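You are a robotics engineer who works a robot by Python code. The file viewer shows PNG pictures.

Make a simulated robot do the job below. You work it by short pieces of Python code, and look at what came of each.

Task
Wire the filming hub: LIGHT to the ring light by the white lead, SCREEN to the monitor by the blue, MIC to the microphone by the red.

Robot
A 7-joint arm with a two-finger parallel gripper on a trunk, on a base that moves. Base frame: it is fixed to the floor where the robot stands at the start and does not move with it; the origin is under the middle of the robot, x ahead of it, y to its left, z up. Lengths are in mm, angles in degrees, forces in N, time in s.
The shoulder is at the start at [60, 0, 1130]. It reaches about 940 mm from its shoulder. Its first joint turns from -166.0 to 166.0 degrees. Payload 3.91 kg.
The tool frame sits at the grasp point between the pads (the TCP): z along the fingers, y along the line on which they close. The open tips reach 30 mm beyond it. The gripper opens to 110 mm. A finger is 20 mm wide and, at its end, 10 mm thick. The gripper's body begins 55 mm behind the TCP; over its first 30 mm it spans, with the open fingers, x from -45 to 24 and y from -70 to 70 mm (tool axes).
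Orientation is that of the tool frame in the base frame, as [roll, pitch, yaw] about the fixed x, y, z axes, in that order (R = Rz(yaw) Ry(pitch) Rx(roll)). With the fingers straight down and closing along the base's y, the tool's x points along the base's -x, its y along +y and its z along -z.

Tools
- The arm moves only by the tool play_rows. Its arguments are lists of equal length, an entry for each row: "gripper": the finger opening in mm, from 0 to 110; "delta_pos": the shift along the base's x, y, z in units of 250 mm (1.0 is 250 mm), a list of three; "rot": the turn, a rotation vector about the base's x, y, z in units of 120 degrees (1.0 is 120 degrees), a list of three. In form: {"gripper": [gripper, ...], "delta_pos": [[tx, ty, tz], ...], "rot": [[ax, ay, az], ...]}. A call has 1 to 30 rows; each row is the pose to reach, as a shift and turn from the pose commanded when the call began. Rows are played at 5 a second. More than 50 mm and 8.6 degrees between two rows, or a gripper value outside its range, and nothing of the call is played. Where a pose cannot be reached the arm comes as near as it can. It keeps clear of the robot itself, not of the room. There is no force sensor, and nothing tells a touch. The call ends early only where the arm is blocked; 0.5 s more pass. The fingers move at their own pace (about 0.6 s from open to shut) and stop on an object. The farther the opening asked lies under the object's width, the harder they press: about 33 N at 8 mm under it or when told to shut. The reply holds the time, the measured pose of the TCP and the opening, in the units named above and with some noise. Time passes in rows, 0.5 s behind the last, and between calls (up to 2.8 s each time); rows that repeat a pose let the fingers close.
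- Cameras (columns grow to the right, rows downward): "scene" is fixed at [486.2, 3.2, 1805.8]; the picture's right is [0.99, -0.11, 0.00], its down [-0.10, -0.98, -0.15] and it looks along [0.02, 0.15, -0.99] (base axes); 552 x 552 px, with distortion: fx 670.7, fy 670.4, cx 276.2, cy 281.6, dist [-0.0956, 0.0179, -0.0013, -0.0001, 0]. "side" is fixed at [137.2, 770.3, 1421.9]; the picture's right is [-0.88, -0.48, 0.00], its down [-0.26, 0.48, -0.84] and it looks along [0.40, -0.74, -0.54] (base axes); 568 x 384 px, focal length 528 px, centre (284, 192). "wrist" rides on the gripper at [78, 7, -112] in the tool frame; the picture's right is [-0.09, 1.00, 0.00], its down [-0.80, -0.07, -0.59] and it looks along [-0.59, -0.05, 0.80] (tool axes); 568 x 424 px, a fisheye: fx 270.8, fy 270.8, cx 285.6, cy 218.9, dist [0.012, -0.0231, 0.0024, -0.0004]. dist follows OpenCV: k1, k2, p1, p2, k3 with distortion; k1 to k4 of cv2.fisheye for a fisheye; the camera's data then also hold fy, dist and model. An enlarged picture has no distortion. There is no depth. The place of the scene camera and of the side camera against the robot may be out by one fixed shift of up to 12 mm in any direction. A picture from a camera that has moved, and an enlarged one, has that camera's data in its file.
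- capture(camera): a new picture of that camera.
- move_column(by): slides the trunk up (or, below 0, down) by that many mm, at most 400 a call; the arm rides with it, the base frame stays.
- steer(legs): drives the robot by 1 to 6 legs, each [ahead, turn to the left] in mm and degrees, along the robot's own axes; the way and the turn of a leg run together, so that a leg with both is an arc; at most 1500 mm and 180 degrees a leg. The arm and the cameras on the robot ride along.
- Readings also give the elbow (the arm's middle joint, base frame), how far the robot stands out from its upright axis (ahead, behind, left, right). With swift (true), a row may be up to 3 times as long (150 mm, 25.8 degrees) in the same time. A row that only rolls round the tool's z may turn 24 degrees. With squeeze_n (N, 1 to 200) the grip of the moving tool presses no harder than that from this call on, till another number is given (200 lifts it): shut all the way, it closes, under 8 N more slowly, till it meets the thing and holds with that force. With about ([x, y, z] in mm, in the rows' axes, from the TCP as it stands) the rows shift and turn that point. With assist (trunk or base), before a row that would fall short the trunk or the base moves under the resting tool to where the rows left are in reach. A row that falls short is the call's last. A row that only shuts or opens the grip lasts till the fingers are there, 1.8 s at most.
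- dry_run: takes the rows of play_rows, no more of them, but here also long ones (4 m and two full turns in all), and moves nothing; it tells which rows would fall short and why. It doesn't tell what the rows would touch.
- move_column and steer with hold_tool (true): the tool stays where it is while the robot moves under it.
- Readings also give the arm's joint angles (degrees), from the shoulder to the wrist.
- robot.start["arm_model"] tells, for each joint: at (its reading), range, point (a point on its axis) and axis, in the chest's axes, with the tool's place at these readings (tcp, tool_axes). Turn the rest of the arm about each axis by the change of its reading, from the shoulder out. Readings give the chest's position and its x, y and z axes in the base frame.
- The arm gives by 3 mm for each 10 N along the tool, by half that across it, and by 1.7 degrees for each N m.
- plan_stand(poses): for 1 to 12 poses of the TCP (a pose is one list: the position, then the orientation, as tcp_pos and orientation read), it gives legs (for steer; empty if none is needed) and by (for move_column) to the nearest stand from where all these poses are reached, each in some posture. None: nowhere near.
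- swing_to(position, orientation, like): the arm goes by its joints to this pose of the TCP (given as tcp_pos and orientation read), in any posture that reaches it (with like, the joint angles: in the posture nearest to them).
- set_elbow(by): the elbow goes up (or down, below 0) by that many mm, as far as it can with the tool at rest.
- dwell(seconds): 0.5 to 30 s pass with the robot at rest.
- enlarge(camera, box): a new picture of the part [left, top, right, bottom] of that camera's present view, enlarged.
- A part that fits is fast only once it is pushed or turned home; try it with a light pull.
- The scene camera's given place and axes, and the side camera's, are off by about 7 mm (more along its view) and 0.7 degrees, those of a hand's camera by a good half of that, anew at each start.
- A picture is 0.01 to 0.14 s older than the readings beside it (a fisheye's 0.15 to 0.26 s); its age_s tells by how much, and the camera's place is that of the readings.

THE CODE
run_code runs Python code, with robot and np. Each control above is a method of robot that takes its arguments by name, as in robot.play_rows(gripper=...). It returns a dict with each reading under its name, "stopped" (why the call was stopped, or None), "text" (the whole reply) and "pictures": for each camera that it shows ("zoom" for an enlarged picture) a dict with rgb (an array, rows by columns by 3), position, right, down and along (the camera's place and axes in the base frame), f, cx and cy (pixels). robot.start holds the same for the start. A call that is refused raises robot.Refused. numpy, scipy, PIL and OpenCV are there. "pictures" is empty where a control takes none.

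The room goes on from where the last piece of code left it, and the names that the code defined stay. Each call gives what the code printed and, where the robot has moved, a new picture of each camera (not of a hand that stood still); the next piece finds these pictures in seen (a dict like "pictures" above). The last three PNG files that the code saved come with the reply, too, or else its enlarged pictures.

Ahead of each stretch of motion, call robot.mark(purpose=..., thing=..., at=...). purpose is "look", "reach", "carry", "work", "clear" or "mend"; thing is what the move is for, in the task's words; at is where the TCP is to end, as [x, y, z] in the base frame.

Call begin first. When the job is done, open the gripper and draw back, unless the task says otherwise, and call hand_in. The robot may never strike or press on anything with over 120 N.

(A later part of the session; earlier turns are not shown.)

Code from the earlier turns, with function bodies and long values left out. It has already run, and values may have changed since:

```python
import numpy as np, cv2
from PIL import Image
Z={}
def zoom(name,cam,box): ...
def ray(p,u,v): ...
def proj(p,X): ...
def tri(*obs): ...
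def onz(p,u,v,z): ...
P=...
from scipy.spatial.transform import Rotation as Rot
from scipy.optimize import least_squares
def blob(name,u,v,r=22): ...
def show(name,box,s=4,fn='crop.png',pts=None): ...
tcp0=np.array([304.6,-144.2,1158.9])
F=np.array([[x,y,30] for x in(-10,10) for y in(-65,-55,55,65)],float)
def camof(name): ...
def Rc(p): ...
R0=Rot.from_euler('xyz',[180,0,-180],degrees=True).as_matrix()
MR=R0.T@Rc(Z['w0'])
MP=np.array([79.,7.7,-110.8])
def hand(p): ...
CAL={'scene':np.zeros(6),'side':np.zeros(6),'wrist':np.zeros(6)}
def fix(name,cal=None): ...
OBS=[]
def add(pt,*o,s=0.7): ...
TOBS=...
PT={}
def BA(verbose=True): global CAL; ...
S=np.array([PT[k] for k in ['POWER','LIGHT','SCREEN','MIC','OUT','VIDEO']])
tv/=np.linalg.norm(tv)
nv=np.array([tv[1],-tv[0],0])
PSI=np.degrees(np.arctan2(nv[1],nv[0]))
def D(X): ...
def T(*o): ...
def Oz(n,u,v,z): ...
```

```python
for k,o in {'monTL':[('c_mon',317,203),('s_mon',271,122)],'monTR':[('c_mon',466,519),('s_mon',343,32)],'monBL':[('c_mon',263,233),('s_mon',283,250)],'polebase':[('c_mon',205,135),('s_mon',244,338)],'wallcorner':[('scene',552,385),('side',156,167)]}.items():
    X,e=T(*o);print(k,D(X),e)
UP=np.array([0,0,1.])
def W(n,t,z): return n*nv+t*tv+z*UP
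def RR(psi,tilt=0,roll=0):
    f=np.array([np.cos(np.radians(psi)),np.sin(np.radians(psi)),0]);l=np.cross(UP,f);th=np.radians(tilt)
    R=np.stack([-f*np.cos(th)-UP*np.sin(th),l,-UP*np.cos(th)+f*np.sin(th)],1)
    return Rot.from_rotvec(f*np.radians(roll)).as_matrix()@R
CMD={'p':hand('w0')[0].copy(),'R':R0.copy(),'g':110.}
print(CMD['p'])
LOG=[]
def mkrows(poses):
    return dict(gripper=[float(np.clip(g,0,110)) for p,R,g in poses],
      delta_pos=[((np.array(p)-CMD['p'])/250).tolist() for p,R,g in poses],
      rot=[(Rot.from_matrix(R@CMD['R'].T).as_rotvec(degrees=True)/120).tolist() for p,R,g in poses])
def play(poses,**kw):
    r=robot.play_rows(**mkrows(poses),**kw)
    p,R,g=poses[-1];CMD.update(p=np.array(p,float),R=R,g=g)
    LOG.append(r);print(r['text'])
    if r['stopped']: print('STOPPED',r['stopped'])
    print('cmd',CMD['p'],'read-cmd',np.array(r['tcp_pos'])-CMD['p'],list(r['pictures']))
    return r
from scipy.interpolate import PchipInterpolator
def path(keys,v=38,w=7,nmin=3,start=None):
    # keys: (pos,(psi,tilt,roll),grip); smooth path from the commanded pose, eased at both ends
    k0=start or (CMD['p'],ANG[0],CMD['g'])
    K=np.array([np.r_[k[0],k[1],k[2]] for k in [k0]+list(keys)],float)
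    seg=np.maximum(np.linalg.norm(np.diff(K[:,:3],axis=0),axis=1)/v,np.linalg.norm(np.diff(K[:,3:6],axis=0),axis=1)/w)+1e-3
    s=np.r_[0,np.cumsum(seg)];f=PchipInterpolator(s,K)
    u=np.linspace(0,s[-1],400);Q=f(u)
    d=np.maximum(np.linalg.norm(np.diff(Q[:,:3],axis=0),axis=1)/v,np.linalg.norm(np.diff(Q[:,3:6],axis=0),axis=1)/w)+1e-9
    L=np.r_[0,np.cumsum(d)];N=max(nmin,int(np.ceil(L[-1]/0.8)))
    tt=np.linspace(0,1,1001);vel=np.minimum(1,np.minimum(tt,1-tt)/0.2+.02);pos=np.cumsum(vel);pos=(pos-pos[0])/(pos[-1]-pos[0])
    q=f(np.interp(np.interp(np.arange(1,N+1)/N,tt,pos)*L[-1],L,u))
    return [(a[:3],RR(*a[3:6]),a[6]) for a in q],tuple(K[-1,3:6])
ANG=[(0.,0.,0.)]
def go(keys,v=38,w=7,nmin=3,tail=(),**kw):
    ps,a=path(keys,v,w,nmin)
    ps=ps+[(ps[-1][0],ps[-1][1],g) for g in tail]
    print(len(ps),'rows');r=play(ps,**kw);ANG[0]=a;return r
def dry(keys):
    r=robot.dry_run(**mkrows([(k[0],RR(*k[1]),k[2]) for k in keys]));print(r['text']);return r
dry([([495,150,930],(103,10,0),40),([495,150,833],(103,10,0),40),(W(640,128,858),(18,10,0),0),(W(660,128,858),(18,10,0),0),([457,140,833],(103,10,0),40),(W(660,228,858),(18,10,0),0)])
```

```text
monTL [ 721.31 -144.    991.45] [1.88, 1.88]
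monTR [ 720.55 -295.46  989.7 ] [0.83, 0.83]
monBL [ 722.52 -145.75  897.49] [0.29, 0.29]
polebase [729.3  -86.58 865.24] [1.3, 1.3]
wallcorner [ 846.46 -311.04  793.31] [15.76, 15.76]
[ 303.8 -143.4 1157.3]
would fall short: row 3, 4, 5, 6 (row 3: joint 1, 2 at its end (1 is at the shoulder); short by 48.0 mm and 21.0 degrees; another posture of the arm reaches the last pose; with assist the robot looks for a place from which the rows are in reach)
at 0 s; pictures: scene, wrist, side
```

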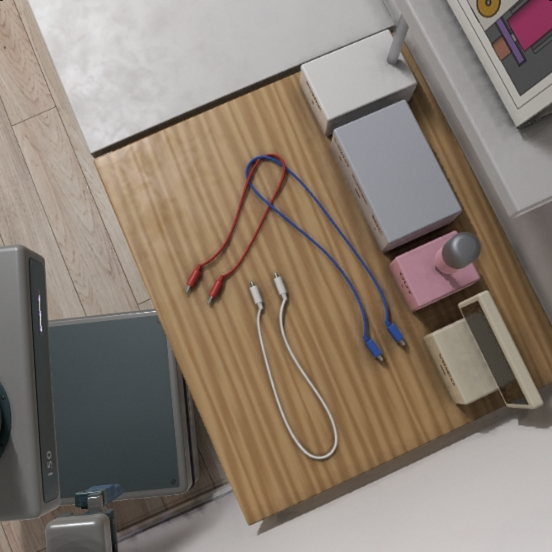

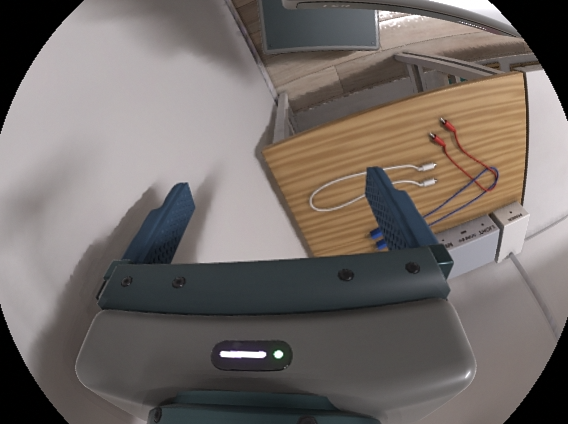

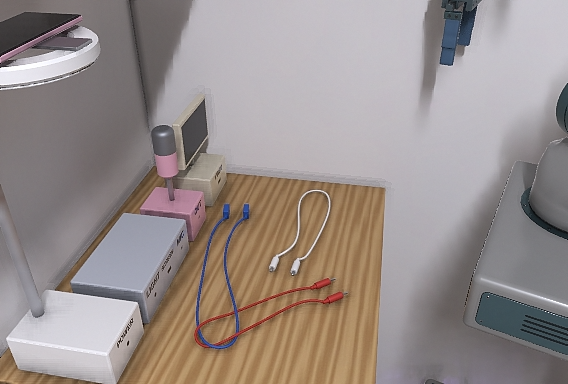

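```python
AM=robot.start['arm_model'];Q0=np.array(AM['at']);AP=np.array(AM['point']);AA=np.array(AM['axis']);AA/=np.linalg.norm(AA,axis=1)[:,None];RNG=np.array(AM['range'])
CH=np.array([0,0,1129.])
def FK(q,ch=None):
    ch=CH if ch is None else ch
    R=np.eye(3);t=np.zeros(3);pts=[]
    for i in range(7):
        pts.append(R@AP[i]+t+ch)
        Ri=Rot.from_rotvec(AA[i]*np.radians(q[i]-Q0[i])).as_matrix()
        t=t+R@(AP[i]-Ri@AP[i]);R=R@Ri
    return R@np.array(AM['tcp'])+t+ch,R@np.array(AM['tool_axes']).T,np.array(pts)
def IK(p,R,q0,wt=0.02,ch=None):
    def f(q):
        a,B,_=FK(q,ch);return np.r_[a-p,Rot.from_matrix(B@R.T).as_rotvec(degrees=True)*5,(q-q0)*wt]
    s=least_squares(f,np.clip(q0,RNG[:,0]+1,RNG[:,1]-1),bounds=(RNG[:,0],RNG[:,1]));return s.x,np.linalg.norm(s.fun[:6])
print(FK(np.zeros(7)))
KP={'w2up':([495,150,930],(103,10,0)),'w2':([495,150,833],(103,10,0)),'LIGHT':(W(660,128,858),(18,10,0)),'POWER':(W(660,228,858),(18,10,0)),'b1':([622,40,835],(-62,0,0)),'VIDEO':(W(660,-221,858),(18,10,0)),'r1':([365,178,833],(-122,12,0)),'OUT':(W(660,-86,858),(18,12,0))}
for k,(p,a) in KP.items():
    for q1 in(-15,):
        for q3 in (0,-25):
            q,e=IK(np.array(p,float),RR(*a),np.array([q1,30,q3,100,0,50,-a[0]]))
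            print(k,q.round(0),round(e,2),'elbow',FK(q)[2][3].round(0))
```

```text
(array([  60.06,   -0.11, 2064.03]), array([[ 1.,  0.,  0.],
       [-0.,  1.,  0.],
       [-0., -0.,  1.]]), array([[  60.  ,    0.  ,  969.1 ],
       [  60.  ,    0.  , 1129.1 ],
       [  60.02,   -0.02, 1243.07],
       [  97.81,   -0.07, 1509.05],
       [  60.01,   -0.1 , 1621.06],
       [  60.05,   -0.09, 1859.03],
       [  60.05,   -0.09, 1929.03]]))
w2up [ -10.   36.    6.  115.   13.   30. -100.] 0.0 elbow [ 307.   47. 1416.]
w2up [ -16.   35.   -2.  115.   21.   31. -107.] 0.01 elbow [ 302.   68. 1417.]
w2 [  -8.   49.    8.  113.   11.   19. -100.] 0.01 elbow [ 366.   47. 1352.]
w2 [ -10.   48.    6.  113.   17.   20. -106.] 0.01 elbow [ 364.   57. 1353.]
LIGHT [-37.  57.  -7.  85.   7.  29.  10.] 0.01 elbow [ 332.  200. 1307.]
LIGHT [-40.  57. -12.  85.  14.  30.   5.] 0.0 elbow [ 324.  213. 1305.]
POWER [-47.  60.  -9.  76.   6.  35.  20.] 0.01 elbow [ 304.  250. 1284.]
POWER [-50.  61. -14.  76.  14.  35.  15.] 0.01 elbow [ 293.  262. 1281.]
b1 [-6. 56. -2. 90.  4. 34. 63.] 0.0 elbow [ 395.   32. 1309.]
b1 [-9. 56. -8. 90. 11. 34. 58.] 0.0 elbow [ 394.   50. 1308.]
VIDEO [  2.  58.   1.  80.   5.  32. -23.] 0.0 elbow [ 402.  -13. 1297.]
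VIDEO [ -1.  58.  -4.  80.  13.  32. -29.] 0.01 elbow [ 403.    3. 1297.]
r1 [-43.  45. -11. 125.   8.  21. 149.] 0.01 elbow [ 283.  196. 1369.]
r1 [-45.  46. -13. 125.  14.  21. 144.] 0.01 elbow [ 277.  205. 1368.]
OUT [-12.  54.  -1.  90.   6.  24. -12.] 0.0 elbow [ 383.   68. 1321.]
OUT [-15.  54.  -5.  90.  13.  24. -17.] 0.0 elbow [ 381.   80. 1321.]
at 0 s; pictures: none, as the robot has not moved
```

```python
pt=np.array([497,140,925.]);at=(103,10,0)
q1,e=IK(pt,RR(*at),np.array([-8,36,6,115,13,30,-100.]));print(q1,e)
BODY=np.array([[x,y,z] for x in(-45,24) for y in(-75,75) for z in(-55,-130)]+[[105,y,-130] for y in(-25,35)]+[[0,y,30] for y in(-65,65)],float)
for s in np.linspace(0,1,11):
    q=Q0+(q1-Q0)*s;p,R,pts=FK(q);B=p+BODY@R.T
    print(round(s,1),p.round(0),'tmin hand',(B@tv).min().round(0),'elbow',pts[3].round(0),'t',(pts[3]@tv).round(0),'zmin',B[:,2].min().round(0))
print(Rot.from_matrix(RR(*at)).as_euler('xyz',degrees=True))
```

```text
[  -8.14   36.18    6.4   114.87   12.65   29.67 -100.72] 0.00010274578263067567
0.0 [ 305. -144. 1157.] tmin hand -317.0 elbow [ -22. -103. 1488.] t -91.0 zmin 1127.0
0.1 [ 335. -124. 1163.] tmin hand -298.0 elbow [   5.  -73. 1500.] t -71.0 zmin 1129.0
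0.2 [ 365. -101. 1161.] tmin hand -279.0 elbow [  35.  -46. 1507.] t -54.0 zmin 1124.0
0.3 [ 395.  -75. 1150.] tmin hand -265.0 elbow [  67.  -22. 1510.] t -41.0 zmin 1112.0
0.4 [ 422.  -47. 1132.] tmin hand -246.0 elbow [ 102.   -1. 1509.] t -32.0 zmin 1093.0
0.5 [ 446.  -18. 1106.] tmin hand -223.0 elbow [ 138.   16. 1503.] t -27.0 zmin 1069.0
0.6 [ 466.   12. 1074.] tmin hand -216.0 elbow [ 175.   29. 1492.] t -26.0 zmin 1039.0
0.7 [ 482.   42. 1038.] tmin hand -205.0 elbow [ 211.   38. 1478.] t -29.0 zmin 1005.0
0.8 [ 492.   74. 1000.] tmin hand -190.0 elbow [ 246.   43. 1460.] t -35.0 zmin 969.0
0.9 [496. 107. 962.] tmin hand -171.0 elbow [ 280.   43. 1438.] t -45.0 zmin 932.0
1.0 [497. 140. 925.] tmin hand -148.0 elbow [ 311.   40. 1414.] t -58.0 zmin 895.0
[180.  10. -77.]
at 0 s; pictures: none, as the robot has not moved
```

```python
robot.mark(purpose='reach',thing='white lead, first plug',at=[495,152,833])
r=robot.swing_to(position=pt.tolist(),orientation=[180,10,-77],like=q1.tolist());print(r['text']);LOG.append(r)
CMD.update(p=pt.copy(),R=RR(*at));ANG[0]=at
HL=[(robot.start,'w0')]
def snap(name):
    Z[name]=robot.capture(camera='wrist')['pictures']['wrist'];p,R=hand(name)
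    HL.append((LOG[-1],name))
    print('hand',p,'hand-cmd',p-CMD['p'],'rot err',Rot.from_matrix(R@CMD['R'].T).as_rotvec(degrees=True),'read-hand(tool)',R.T@(np.array(LOG[-1]['tcp_pos'])-p))
snap('w1')
```

```text
clock: 3.0
tcp_pos: [497.5, 139.4, 925.7]
orientation: [180.0, 9.9, -76.9]
gripper_width: 109.8
joint angles: [-7.2, 36.2, 7.6, 114.9, 11.1, 29.5, -99.4]
elbow: [312.3, 37.0, 1416.0]
trunk travel left (down, up): [-575.0, 35.0]
robot x, y, heading: [-0.3, 0.8, 0.1]
stands out: [570.0, 255.0, 259.0, 258.0]
chest position: [0.9, 0.1, 1128.5]
chest axes: [[1.0, -0.0001, 0.0001], [0.0001, 1.0, -0.0001], [-0.0001, 0.0001, 1.0]]
hand [496.18 140.84 925.05] hand-cmd [-0.82  0.84  0.05] rot err [-0.14 -0.06  0.06] read-hand(tool) [ 1.57 -0.96 -0.93]
at 3 s; pictures: scene, wrist, side
```

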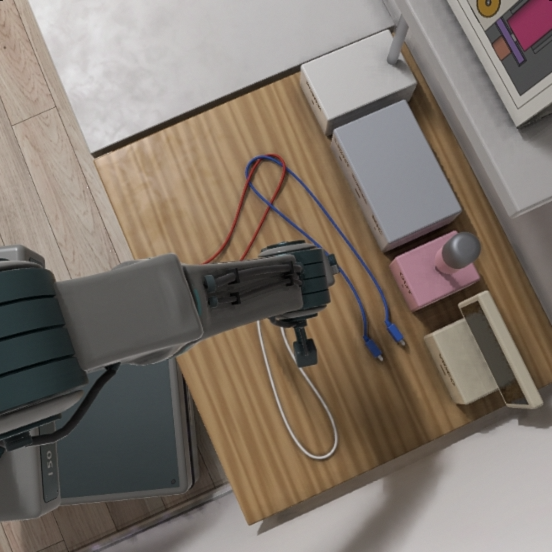

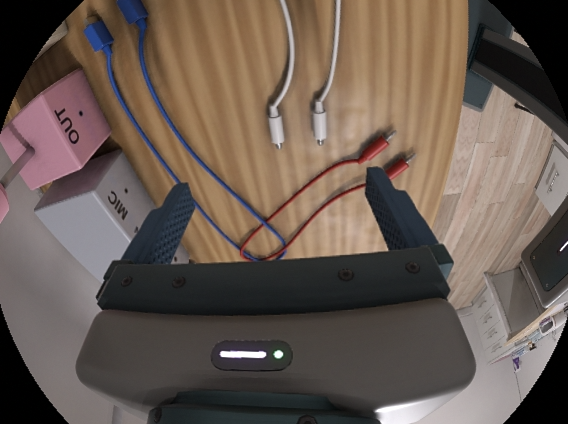

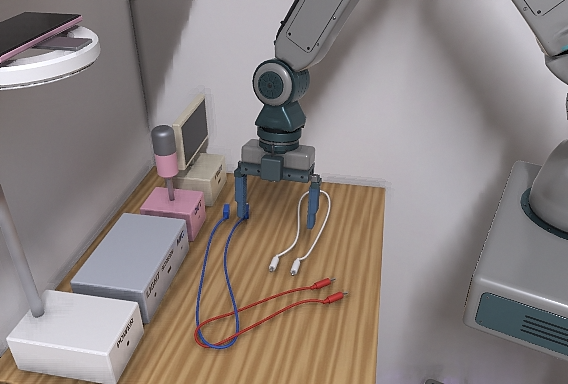

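```python
zoom('w1_white','wrist',[255,85,345,165])
zoom('w1_red','wrist',[345,115,425,190])
zoom('w1_sock','wrist',[50,95,170,225])
```

```text
w1_white 5.72 times; it has an f, cx and cy of its own 1547.7 191.4 864.3 (568, 568, 3)
w1_red 5.60 times; it has an f, cx and cy of its own 1515.5 -339.2 704.1 (568, 568, 3)
w1_sock 2.33 times; it has an f, cx and cy of its own 631.6 854.7 498.9 (568, 568, 3)
at 3 s; pictures: 035_zoom.png, 036_zoom.png, 037_zoom.png
```

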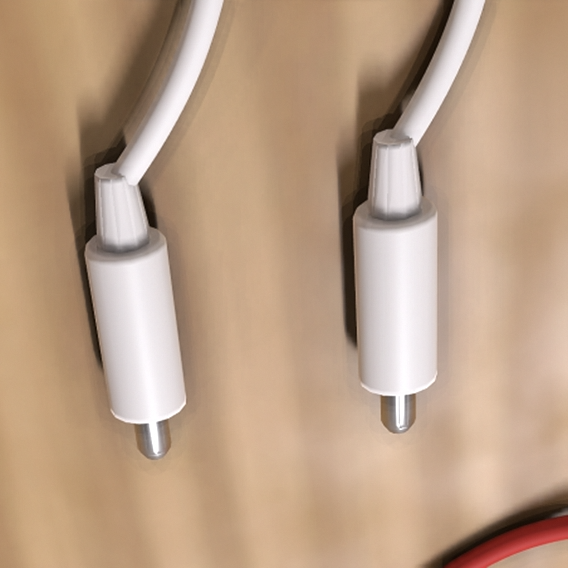

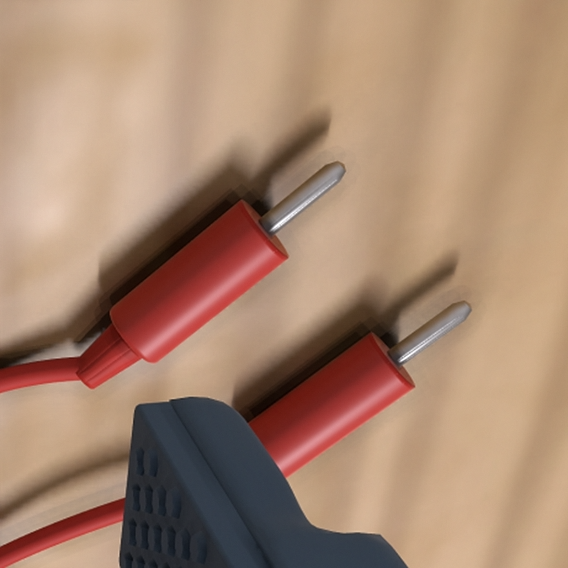

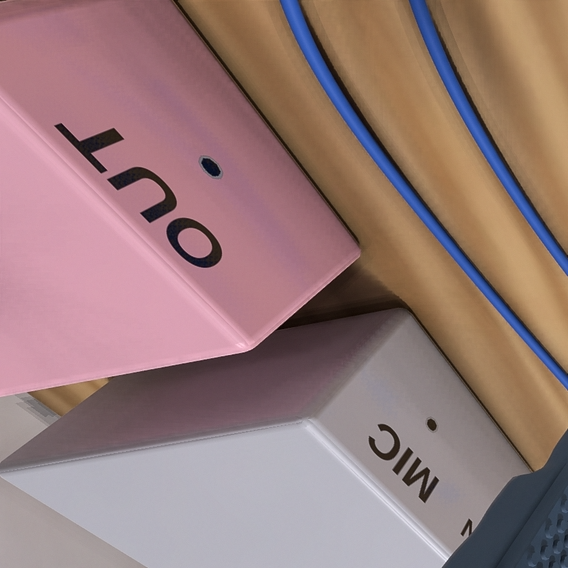

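```python
zoom('s1_fing','side',[228,170,328,238])
zoom('w1_blue','wrist',[75,0,165,70])
zoom('s1_hand','side',[190,50,370,200])
```

```text
s1_fing 5.65 times; it has an f, cx and cy of its own 2978.9 317.9 124.2 (384, 568, 3)
w1_blue 1.31 times; it has an f, cx and cy of its own 353.6 758.1 758.1 (568, 568, 3)
s1_hand 2.56 times; it has an f, cx and cy of its own 1350.4 294.2 363.5 (384, 568, 3)
at 3 s; pictures: 038_zoom.png, 039_zoom.png, 040_zoom.png
```

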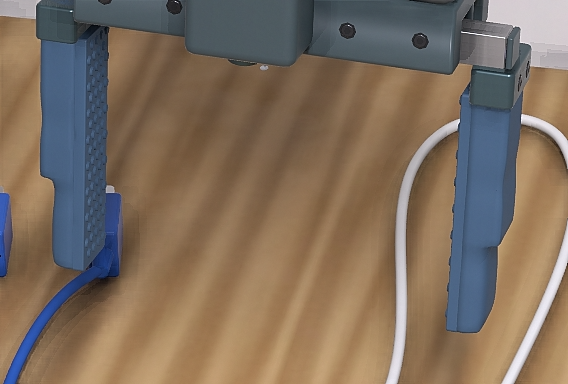

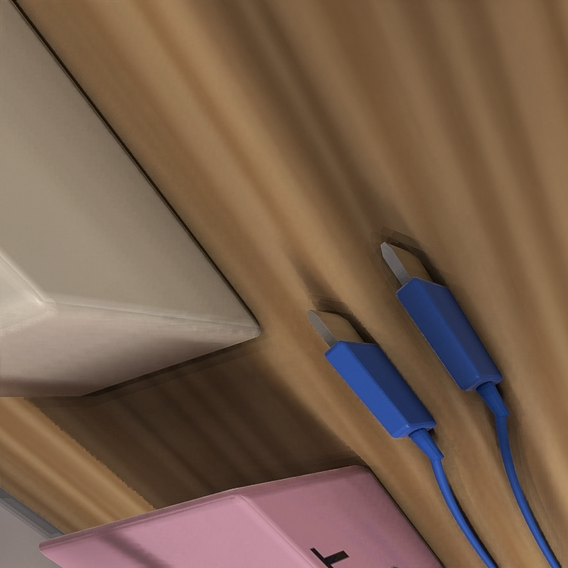

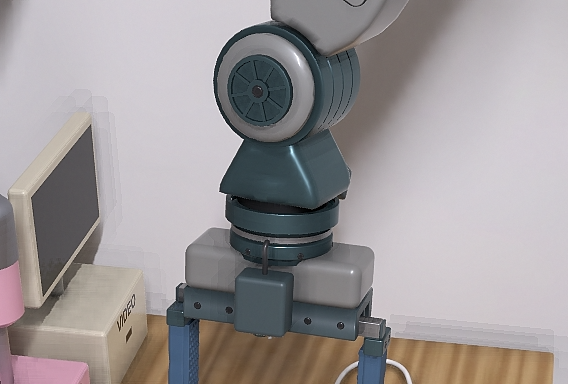

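```python
print(blob('w1_sock',210,167),blob('w1_sock',432,424))
add('OUT',('w1_sock',210.2,166.3),s=1);add('MIC',('w1_sock',431.6,424.0))
add('w2tip',('w1_white',155,458),s=4);add('w1tip',('w1_white',398.5,432),s=4)
add('r2tip',('w1_red',343,165),s=2.5);add('r1tip',('w1_red',469,305),s=2.5)
add('micTL',('w1_sock',243,346),('c_mic',150,157),s=3)
add('hubTR',('w1_sock',310,422),('c_mic',105,72),s=3)
TOBS+=[('s1_fing','w1',(-9.8,-54.9,30),84,269,2),('s1_fing','w1',(9.8,-54.9,30),106,246,3),('s1_fing','w1',(-9.8,54.9,30),447,330,2)]
BA()
for k in ['POWER','LIGHT','SCREEN','MIC','OUT','VIDEO']: print(k,D(PT[k]))
```

```text
(np.float64(210.37), np.float64(166.67), 215) (np.float64(431.46), np.float64(424.3), 80)
rms 0.5511078060990275
{'scene': array([-10.25,  -2.05,  -5.14,   0.33,  -0.18,   0.24]), 'side': array([  0.73,   2.12, -12.42,   0.41,  -0.16,  -0.17]), 'wrist': array([ 2.4 ,  4.72, -2.68,  0.15,  0.01,  0.05])}
sd [6.64 4.63 2.78 0.28 0.38 0.13 2.81 1.83 3.34 0.2  0.18 0.07 0.46 0.33
 0.42 0.12 0.06 0.11]
LIGHT [606.46 332.02 831.44] +- [0.58 0.66 0.62]
MIC [643.41 218.1  831.32] +- [0.55 0.61 0.65]
OUT [672.55 128.09 831.69] +- [0.69 0.57 0.79]
POWER [575.65 426.87 831.48] +- [0.69 0.74 0.67]
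SCREEN [624.91 275.17 831.46] +- [0.56 0.63 0.62]
VIDEO [714.01  -0.15 831.87] +- [1.03 0.77 1.33]
deskcorner [ 409.38 -189.47  800.46] +- [2.08 2.14 4.66]
hubTL [598.4  364.49 867.61] +- [0.82 0.83 0.94]
hubTR [654.51 187.93 867.33] +- [1.13 1.09 1.79]
micTL [664.17 164.83 862.97] +- [1.15 0.99 1.69]
powTL [562.27 472.69 863.44] +- [0.92 0.88 0.96]
powTR [591.94 382.19 863.96] +- [0.84 0.83 0.95]
r1tip [352.69 155.24 805.12] +- [0.45 0.41 0.65]
r2tip [384.68 134.94 805.17] +- [0.43 0.38 0.68]
w1tip [452.58 163.29 806.08] +- [0.44 0.49 0.74]
w2tip [489.9  173.08 805.93] +- [0.46 0.52 0.77]
big ('s1_fing', 'w1', (-9.8, 54.9, 30), 447, 330, 2) [-2.26 -1.2 ]
POWER [679.43 227.97 831.48]
LIGHT [679.4  128.24 831.44]
SCREEN [679.37  68.47 831.46]
MIC [679.31   8.48 831.32]
OUT [679.2  -86.14 831.69]
VIDEO [ 678.98 -220.91  831.87]
at 3 s; pictures: none, as the robot has not moved
```

```python
PL={}
for k,(fr,bk) in {'w2':([('w1_white',148.7,406.5),('c_wr',423.5,229),('s_wr',81,149)],[('w1_white',125,243),('c_wr',444.5,290)]),
 'w1':([('w1_white',398.5,378),('c_wr',329.5,263),('s_wr',203.5,169)],[('w1_white',395.5,213),('c_wr',350,326)]),
 'r2':([('w1_red',266,228),('c_wr',168,300)],[('w1_red',131,337),('c_wr',197,243)]),
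 'r1':([('w1_red',393,360),('c_wr',80,257),('s_wr',474,298)],[('c_wr',109,199),('s_wr',399,328)])}.items():
    a,e=T(*fr);b,e2=T(*bk);d=a-b;PL[k]=(a,b)
    print(k,a,e,b,e2,'len',np.linalg.norm(d).round(1),'yaw',np.degrees(np.arctan2(d[1],d[0])).round(1),'pin',np.linalg.norm(PT[k+'tip']-a).round(1), 'yaw tip',np.degrees(np.arctan2(*(PT[k+'tip']-b)[[1,0]])).round(1))
z=806.2
for a,b in [((355,225),(437,222)),((359,378),(437,376)),((381,405),(416,405))]:
    print(np.linalg.norm(Oz('w1_white',*a,z)-Oz('w1_white',*b,z)))
for a,b in [((243,199),(289,257)),((322,168),(335,187))]:
    print(np.linalg.norm(Oz('w1_red',*a,z)-Oz('w1_red',*b,z)))
print(T(('w1_sock',361,251),('c_mic',105,202)))
```

```text
w2 [492.2  164.37 805.48] [0.22, 0.32, 0.11] [498.07 140.37 802.86] [0.71, 0.71] len 24.8 yaw 103.7 pin 9.0 yaw tip 104.0
w1 [454.87 154.81 805.54] [0.2, 0.23, 0.15] [460.44 130.75 802.64] [0.52, 0.52] len 24.9 yaw 103.0 pin 8.8 yaw tip 103.6
r2 [391.71 147.4  804.05] [0.56, 0.56] [405.32 168.68 804.13] [0.21, 0.21] len 25.3 yaw -122.6 pin 14.3 yaw tip -121.5
r1 [360.11 167.15 805.41] [0.53, 0.72, 0.32] [373.56 188.97 806.1 ] [0.14, 0.14] len 25.6 yaw -121.7 pin 14.0 yaw tip -121.7
11.604151246414125
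11.909420932004343
5.435202040328328
14.223590258618358
4.30740775289104
(array([661.98, 164.13, 803.  ]), [0.55, 0.55])
at 3 s; pictures: none, as the robot has not moved
```

```python
def fdir(psi): return np.array([np.cos(np.radians(psi)),np.sin(np.radians(psi)),0])
OFF=np.array([-0.8,0.8,0.05])  # hand - cmd
ZD=799.5
def grasp_tcp(front,psi,tilt,back=14,axis_h=6.0,clear=1.2):
    th=np.radians(tilt);zG=(10*np.sin(th)+30*np.cos(th)-(axis_h-clear))/np.cos(th)
    G=np.array([front[0],front[1],ZD+axis_h])-back*fdir(psi)
    return G-RR(psi,tilt)[:,2]*zG
g=grasp_tcp(PL['w2'][0],103.9,10);print(g)
r=go([(g-OFF+UP*14,(103.9,10,0),32)],v=25)
snap('w2')
zoom('w2_plug','wrist',[225,140,315,230]);zoom('s2_plug','side',[235,225,335,293])
```

```text
[496.68 146.25 831.98]
4 rows
clock: 4.3
tcp_pos: [498.4, 145.4, 846.3]
orientation: [179.9, 9.8, -76.1]
gripper_width: 31.9
joint angles: [-6.9, 47.1, 8.7, 112.8, 10.0, 21.0, -100.4]
elbow: [362.3, 41.8, 1360.8]
joints allow a turn about the tool's z of: [320.0, -140.0]
trunk travel left (down, up): [-575.0, 35.0]
robot x, y, heading: [-0.3, 0.8, 0.1]
stands out: [562.0, 255.0, 259.0, 258.0]
chest position: [1.0, 0.1, 1128.5]
chest axes: [[1.0, 0.0, 0.0], [0.0, 1.0, -0.0001], [0.0, 0.0001, 1.0]]
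cmd [497.48 145.45 845.93] read-cmd [ 0.92 -0.05  0.37] []
hand [496.56 146.52 846.15] hand-cmd [-0.92  1.07  0.22] rot err [-0.22  0.05 -0.11] read-hand(tool) [ 1.48 -1.52 -0.41]
w2_plug 6.05 times; it has an f, cx and cy of its own 1639.1 383.7 499.1 (568, 568, 3)
s2_plug 5.65 times; it has an f, cx and cy of its own 2978.9 278.4 -186.4 (384, 568, 3)
at 4 s; pictures: scene, wrist, side, 043_zoom.png, 044_zoom.png
```

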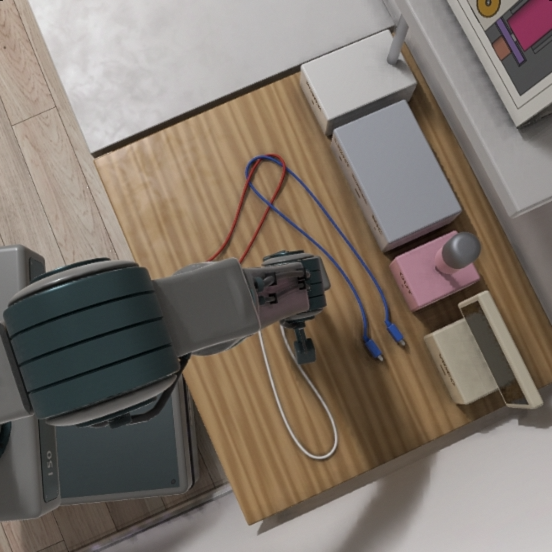

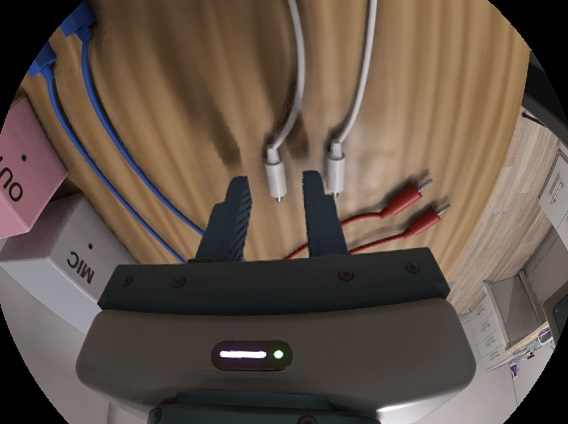

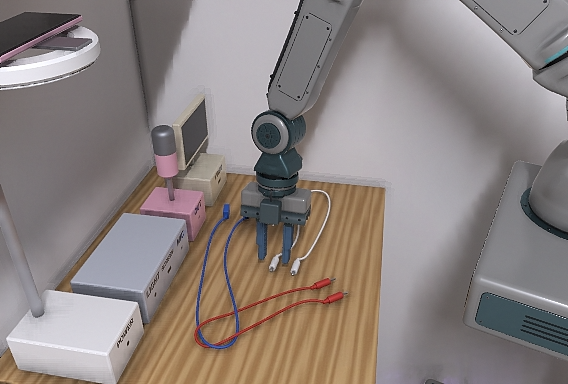

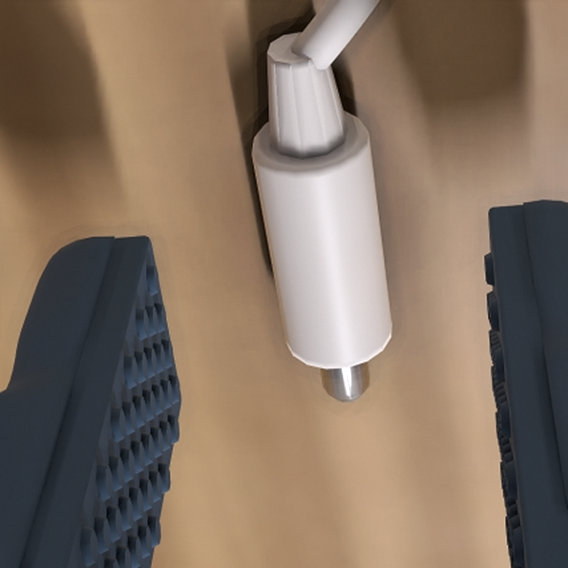

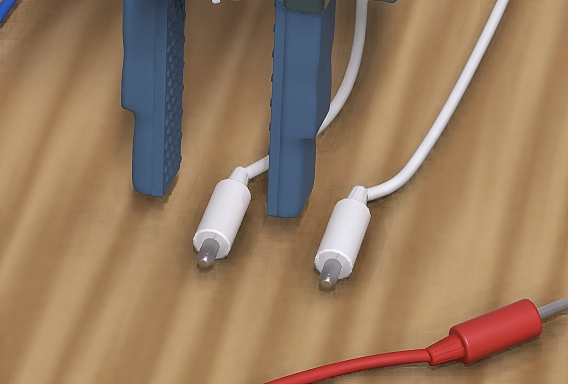

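```python
def plug_curves(front,d,pinr,pinl,br=6,bl=25):
    d=d/np.linalg.norm(d);a=np.cross(UP,d);a/=np.linalg.norm(a);b=np.cross(d,a);t=np.linspace(0,2*np.pi,49)[:,None]
    c=lambda s,r: front+s*d+r*(np.cos(t)*a+np.sin(t)*b)
    return [c(0,br),c(-bl,br),c(0,pinr),c(pinl-2,pinr),np.array([front,front+pinl*d])]
def overlay(name,curves,fn,s=1.5,box=None,col=(0,255,0)):
    p=fix(name);im=Z[name]['rgb'];h,w=im.shape[:2];x0,y0,x1,y1=box or (0,0,w,h)
    c=np.ascontiguousarray(cv2.resize(im[y0:y1,x0:x1],None,fx=s,fy=s,interpolation=cv2.INTER_CUBIC))
    for cu in curves:
        q=(proj(p,cu)-[x0,y0]+.5)*s-.5
        cv2.polylines(c,[np.round(q*16).astype(np.int32)],False,col,1,cv2.LINE_AA,4)
    Image.fromarray(c).save(fn)
def finger_curves(name,w):
    p,R=hand(name);return [p+np.array([[9.8,y,0],[9.8,y,30],[-9.8,y,30],[-9.8,y,0]])@R.T for y in(-w/2,w/2)]
cu=plug_curves(PL['w2'][0],fdir(103.9),2.75,9)+finger_curves('w2',32)
overlay('w2_plug',cu,'a.png');overlay('s2_plug',cu,'b.png',3,(100,120,400,320))
```

```text
at 4 s; pictures: a.png, b.png
```

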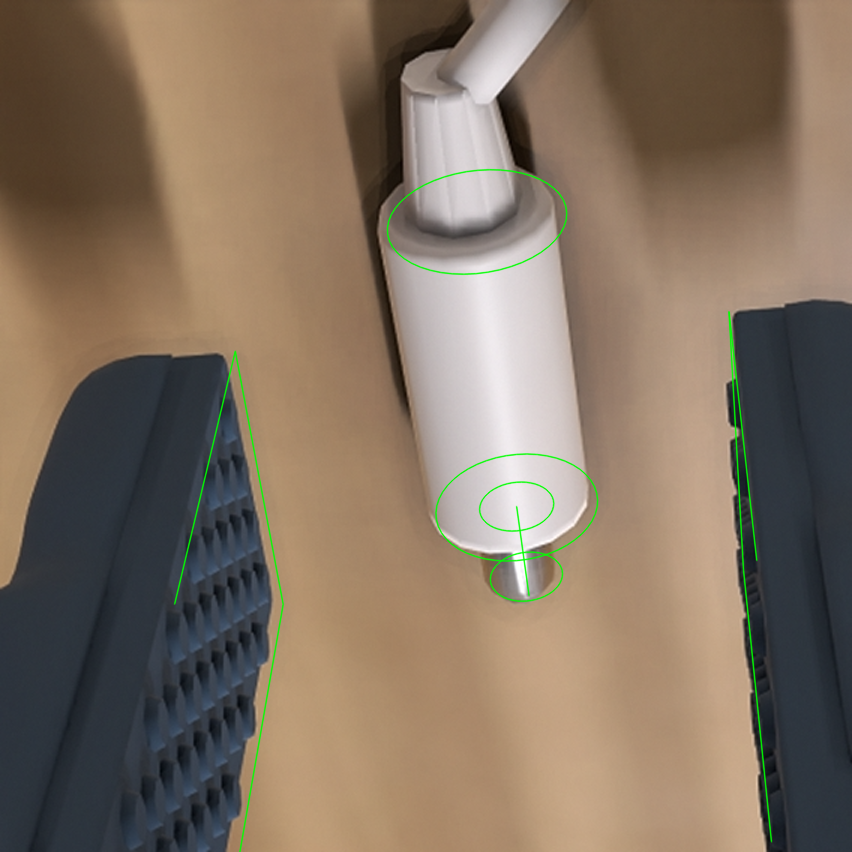

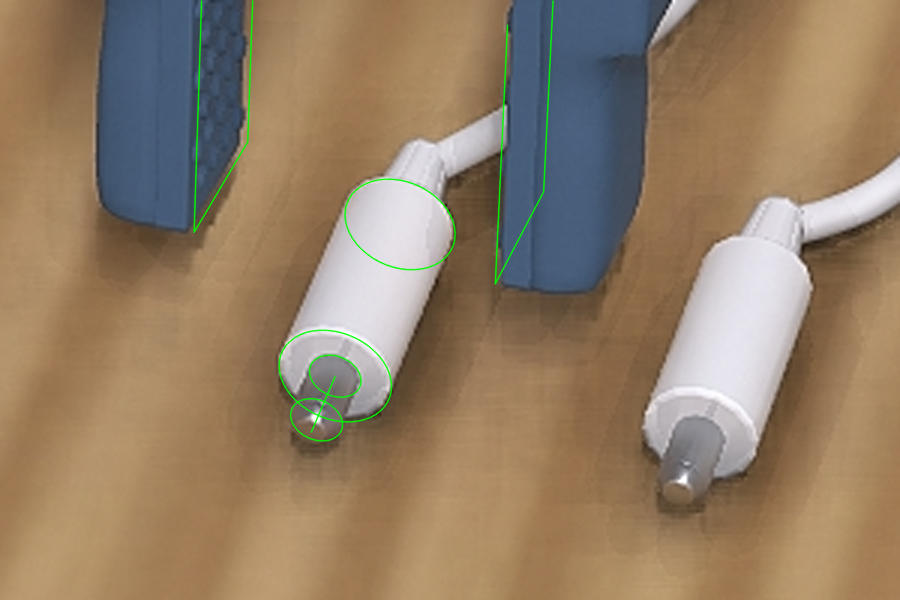

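```python
OFF=np.array([-0.9,1.05,0.2])
g=grasp_tcp(PL['w2'][0]+np.array([0.4,0.1,0]),103.9,10)
r=go([(g-OFF,(103.9,10,0),24)],v=10,nmin=3,tail=[0])
snap('w3')
zoom('w3_plug','wrist',[225,150,315,240]);zoom('s3_plug','side',[235,225,335,293])
```

```text
4 rows
clock: 5.7
tcp_pos: [498.6, 146.2, 832.1]
orientation: [179.9, 9.8, -76.1]
gripper_width: 10.7
joint angles: [-6.9, 49.1, 8.8, 112.2, 9.8, 19.6, -100.4]
elbow: [368.9, 42.8, 1349.8]
joints allow a turn about the tool's z of: [320.0, -140.0]
trunk travel left (down, up): [-575.0, 35.0]
robot x, y, heading: [-0.3, 0.8, 0.1]
stands out: [563.0, 255.0, 259.0, 258.0]
chest position: [0.4, 0.1, 1129.1]
chest axes: [[1.0, 0.0, -0.0001], [0.0, 1.0, -0.0001], [0.0001, 0.0001, 1.0]]
cmd [497.98 145.3  831.78] read-cmd [0.62 0.9  0.32] []
hand [498.58 146.04 831.64] hand-cmd [ 0.6   0.74 -0.14] rot err [-0.27 -0.01 -0.18] read-hand(tool) [-0.22 -0.06 -0.43]
w3_plug 6.10 times; it has an f, cx and cy of its own 1653.1 384.1 436.5 (568, 568, 3)
s3_plug 5.65 times; it has an f, cx and cy of its own 2978.9 278.4 -186.4 (384, 568, 3)
at 6 s; pictures: scene, wrist, side, 048_zoom.png, 049_zoom.png
```

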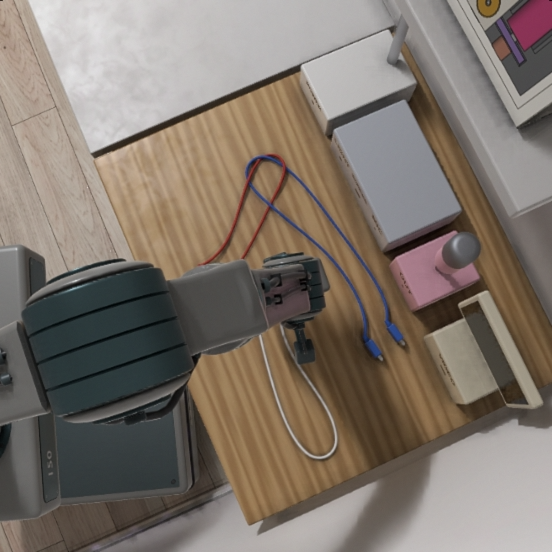

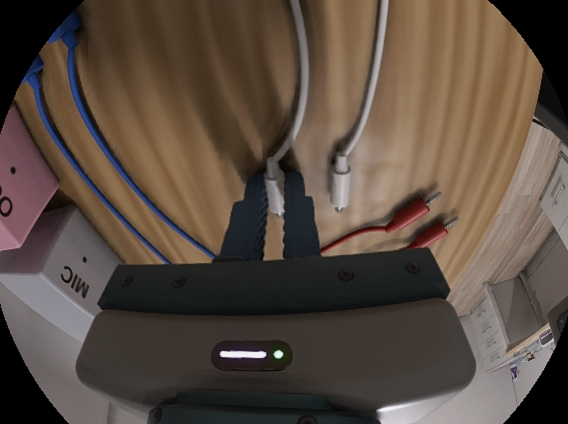

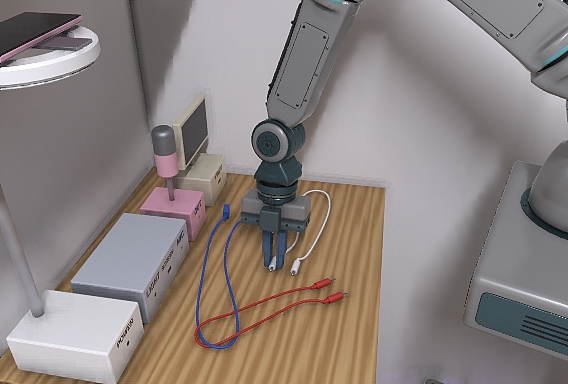

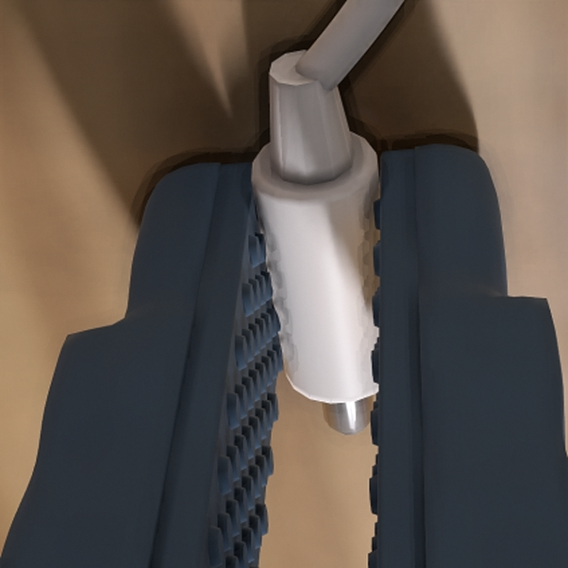

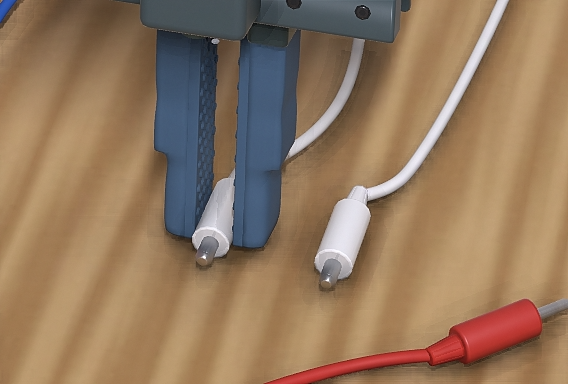

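```python
cu=plug_curves(PL['w2'][0],fdir(103.9),2.75,9)+finger_curves('w3',10.7)
overlay('w3_plug',cu,'a.png');overlay('s3_plug',cu,'b.png',3,(100,120,400,320))
p,R=hand('w3');print(R.T@(PL['w2'][0]-p))
```

```text
[-14.62   1.83  29.06]
at 6 s; pictures: a.png, b.png
```

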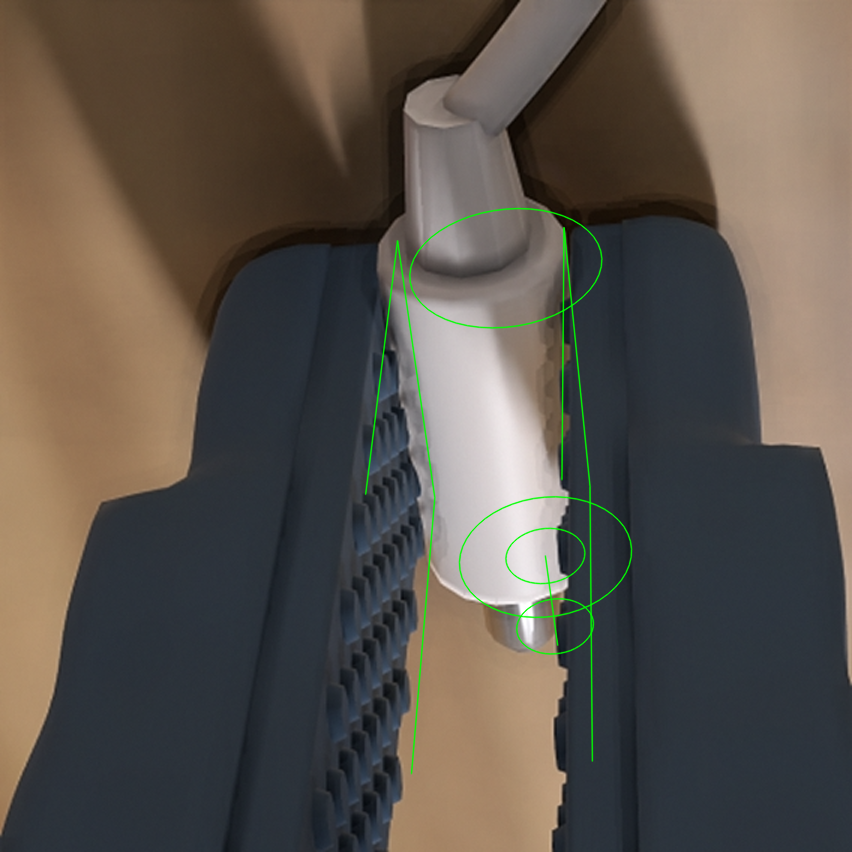

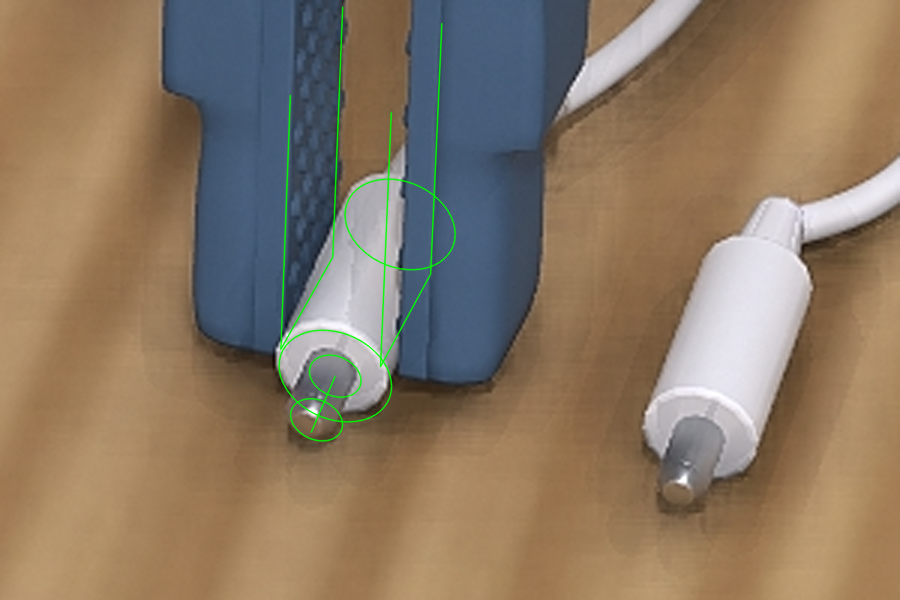

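```python
OFF=np.array([-0.4,0.7,0.1])
FT=np.array([-14.2,-0.3,28.8])   # plug front in the tool frame
def tcp_for(front,ang,ft): return front-RR(*ang)@ft-OFF
a=(18,10,0);tgt=tcp_for(PT['LIGHT']-15*nv,a,FT)
robot.mark(purpose='carry',thing='white lead to LIGHT on the hub',at=tgt.round(0).tolist())
p0=CMD['p'].copy()
r=go([(p0+[4,10,32],(98,10,0),0),(tgt-38*nv-45*tv+UP*12,(36,10,0),0),(tgt,a,0)],v=30,w=7)
snap('w4')
def zoom_at(name,cam,X,half=44):
    ref={'side':'side','scene':'scene'}.get(cam) or HL[-1][1]
    u,v=proj(fix(ref),X)[0];hv=half if cam!='side' else half*384/568
    return zoom(name,cam,[int(u-half),int(v-hv),int(u+half),int(v+hv)])
zoom_at('w4_z','wrist',PT['LIGHT']-12*nv);zoom_at('s4_z','side',PT['LIGHT']-10*nv,46)
```

```text
16 rows
clock: 9.4
tcp_pos: [575.6, 319.8, 856.1]
orientation: [179.8, 10.2, -162.1]
gripper_width: 10.7
joint angles: [-49.9, 58.4, -26.0, 88.5, 38.0, 31.4, -12.5]
elbow: [291.9, 249.6, 1302.6]
joints allow a turn about the tool's z of: [200.0, -230.0]
trunk travel left (down, up): [-575.0, 35.0]
robot x, y, heading: [-0.3, 0.8, 0.1]
stands out: [613.0, 255.0, 378.0, 258.0]
chest position: [1.2, -0.9, 1130.5]
chest axes: [[1.0, 0.0, -0.0003], [0.0, 1.0, -0.0002], [0.0003, 0.0002, 1.0]]
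cmd [574.44 321.1  857.24] read-cmd [ 1.16 -1.3  -1.14] []
hand [573.98 320.4  856.45] hand-cmd [-0.46 -0.7  -0.79] rot err [ 0.24  0.03 -0.16] read-hand(tool) [-1.27 -1.07  0.57]
w4_z 6.32 times; it has an f, cx and cy of its own 1711.3 314.3 328.9 (568, 568, 3)
s4_z 6.17 times; it has an f, cx and cy of its own 3256.8 1043.4 -443.9 (384, 568, 3)
at 9 s; pictures: scene, wrist, side, 053_zoom.png, 054_zoom.png
```

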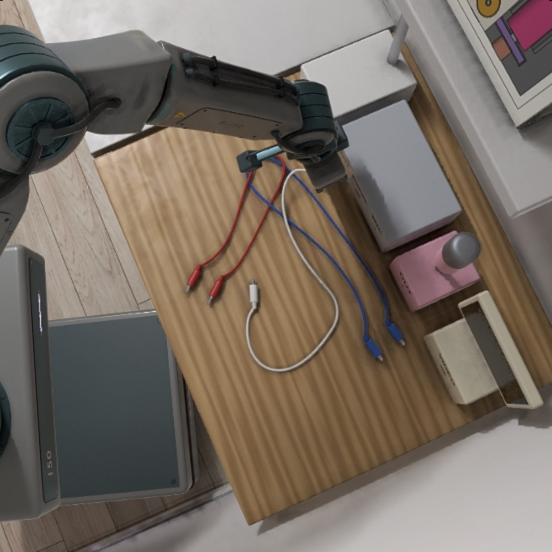

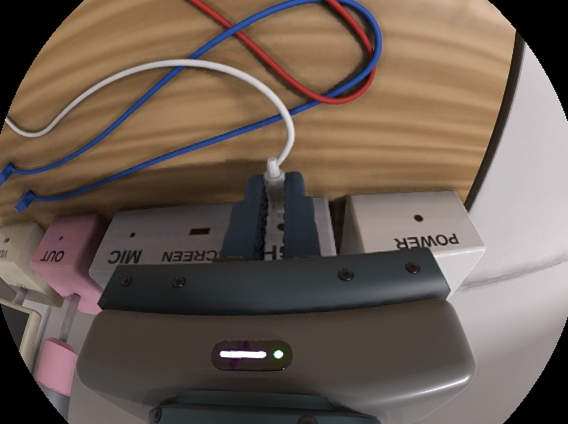

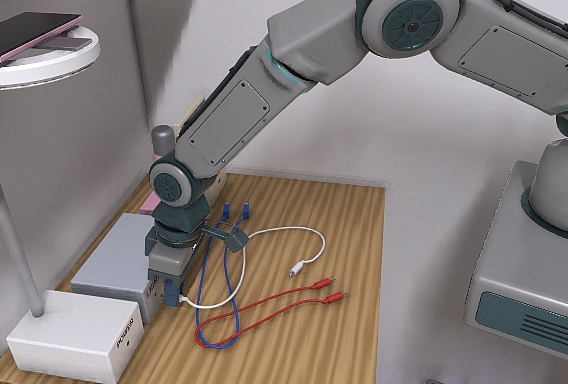

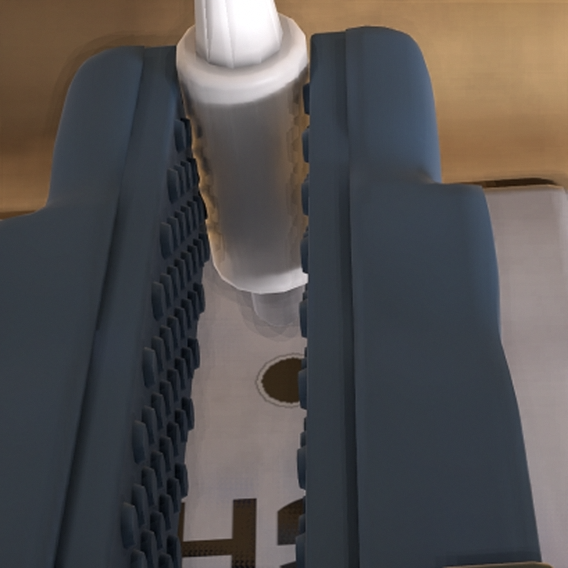

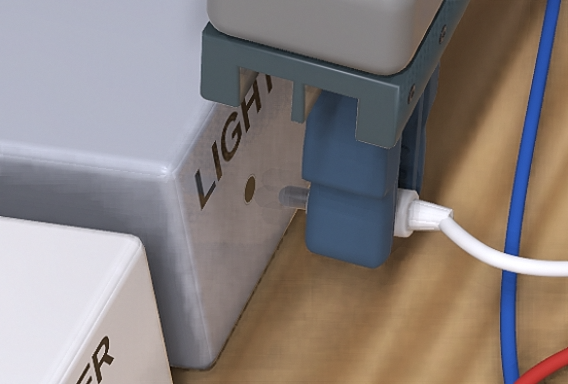

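```python
zoom_at('w4_pow','wrist',PT['POWER'],30);zoom_at('w4_scr','wrist',PT['SCREEN'],30);zoom('w4_mic','wrist',[50,215,150,260])
```

```text
w4_pow 7.10 times; it has an f, cx and cy of its own 1923.1 -796.0 324.1 (568, 568, 3)
w4_scr 7.82 times; it has an f, cx and cy of its own 2118.9 998.5 181.6 (568, 568, 3)
w4_mic 3.17 times; it has an f, cx and cy of its own 858.8 1037.1 202.0 (568, 568, 3)
at 9 s; pictures: 056_zoom.png, 057_zoom.png, 058_zoom.png
```

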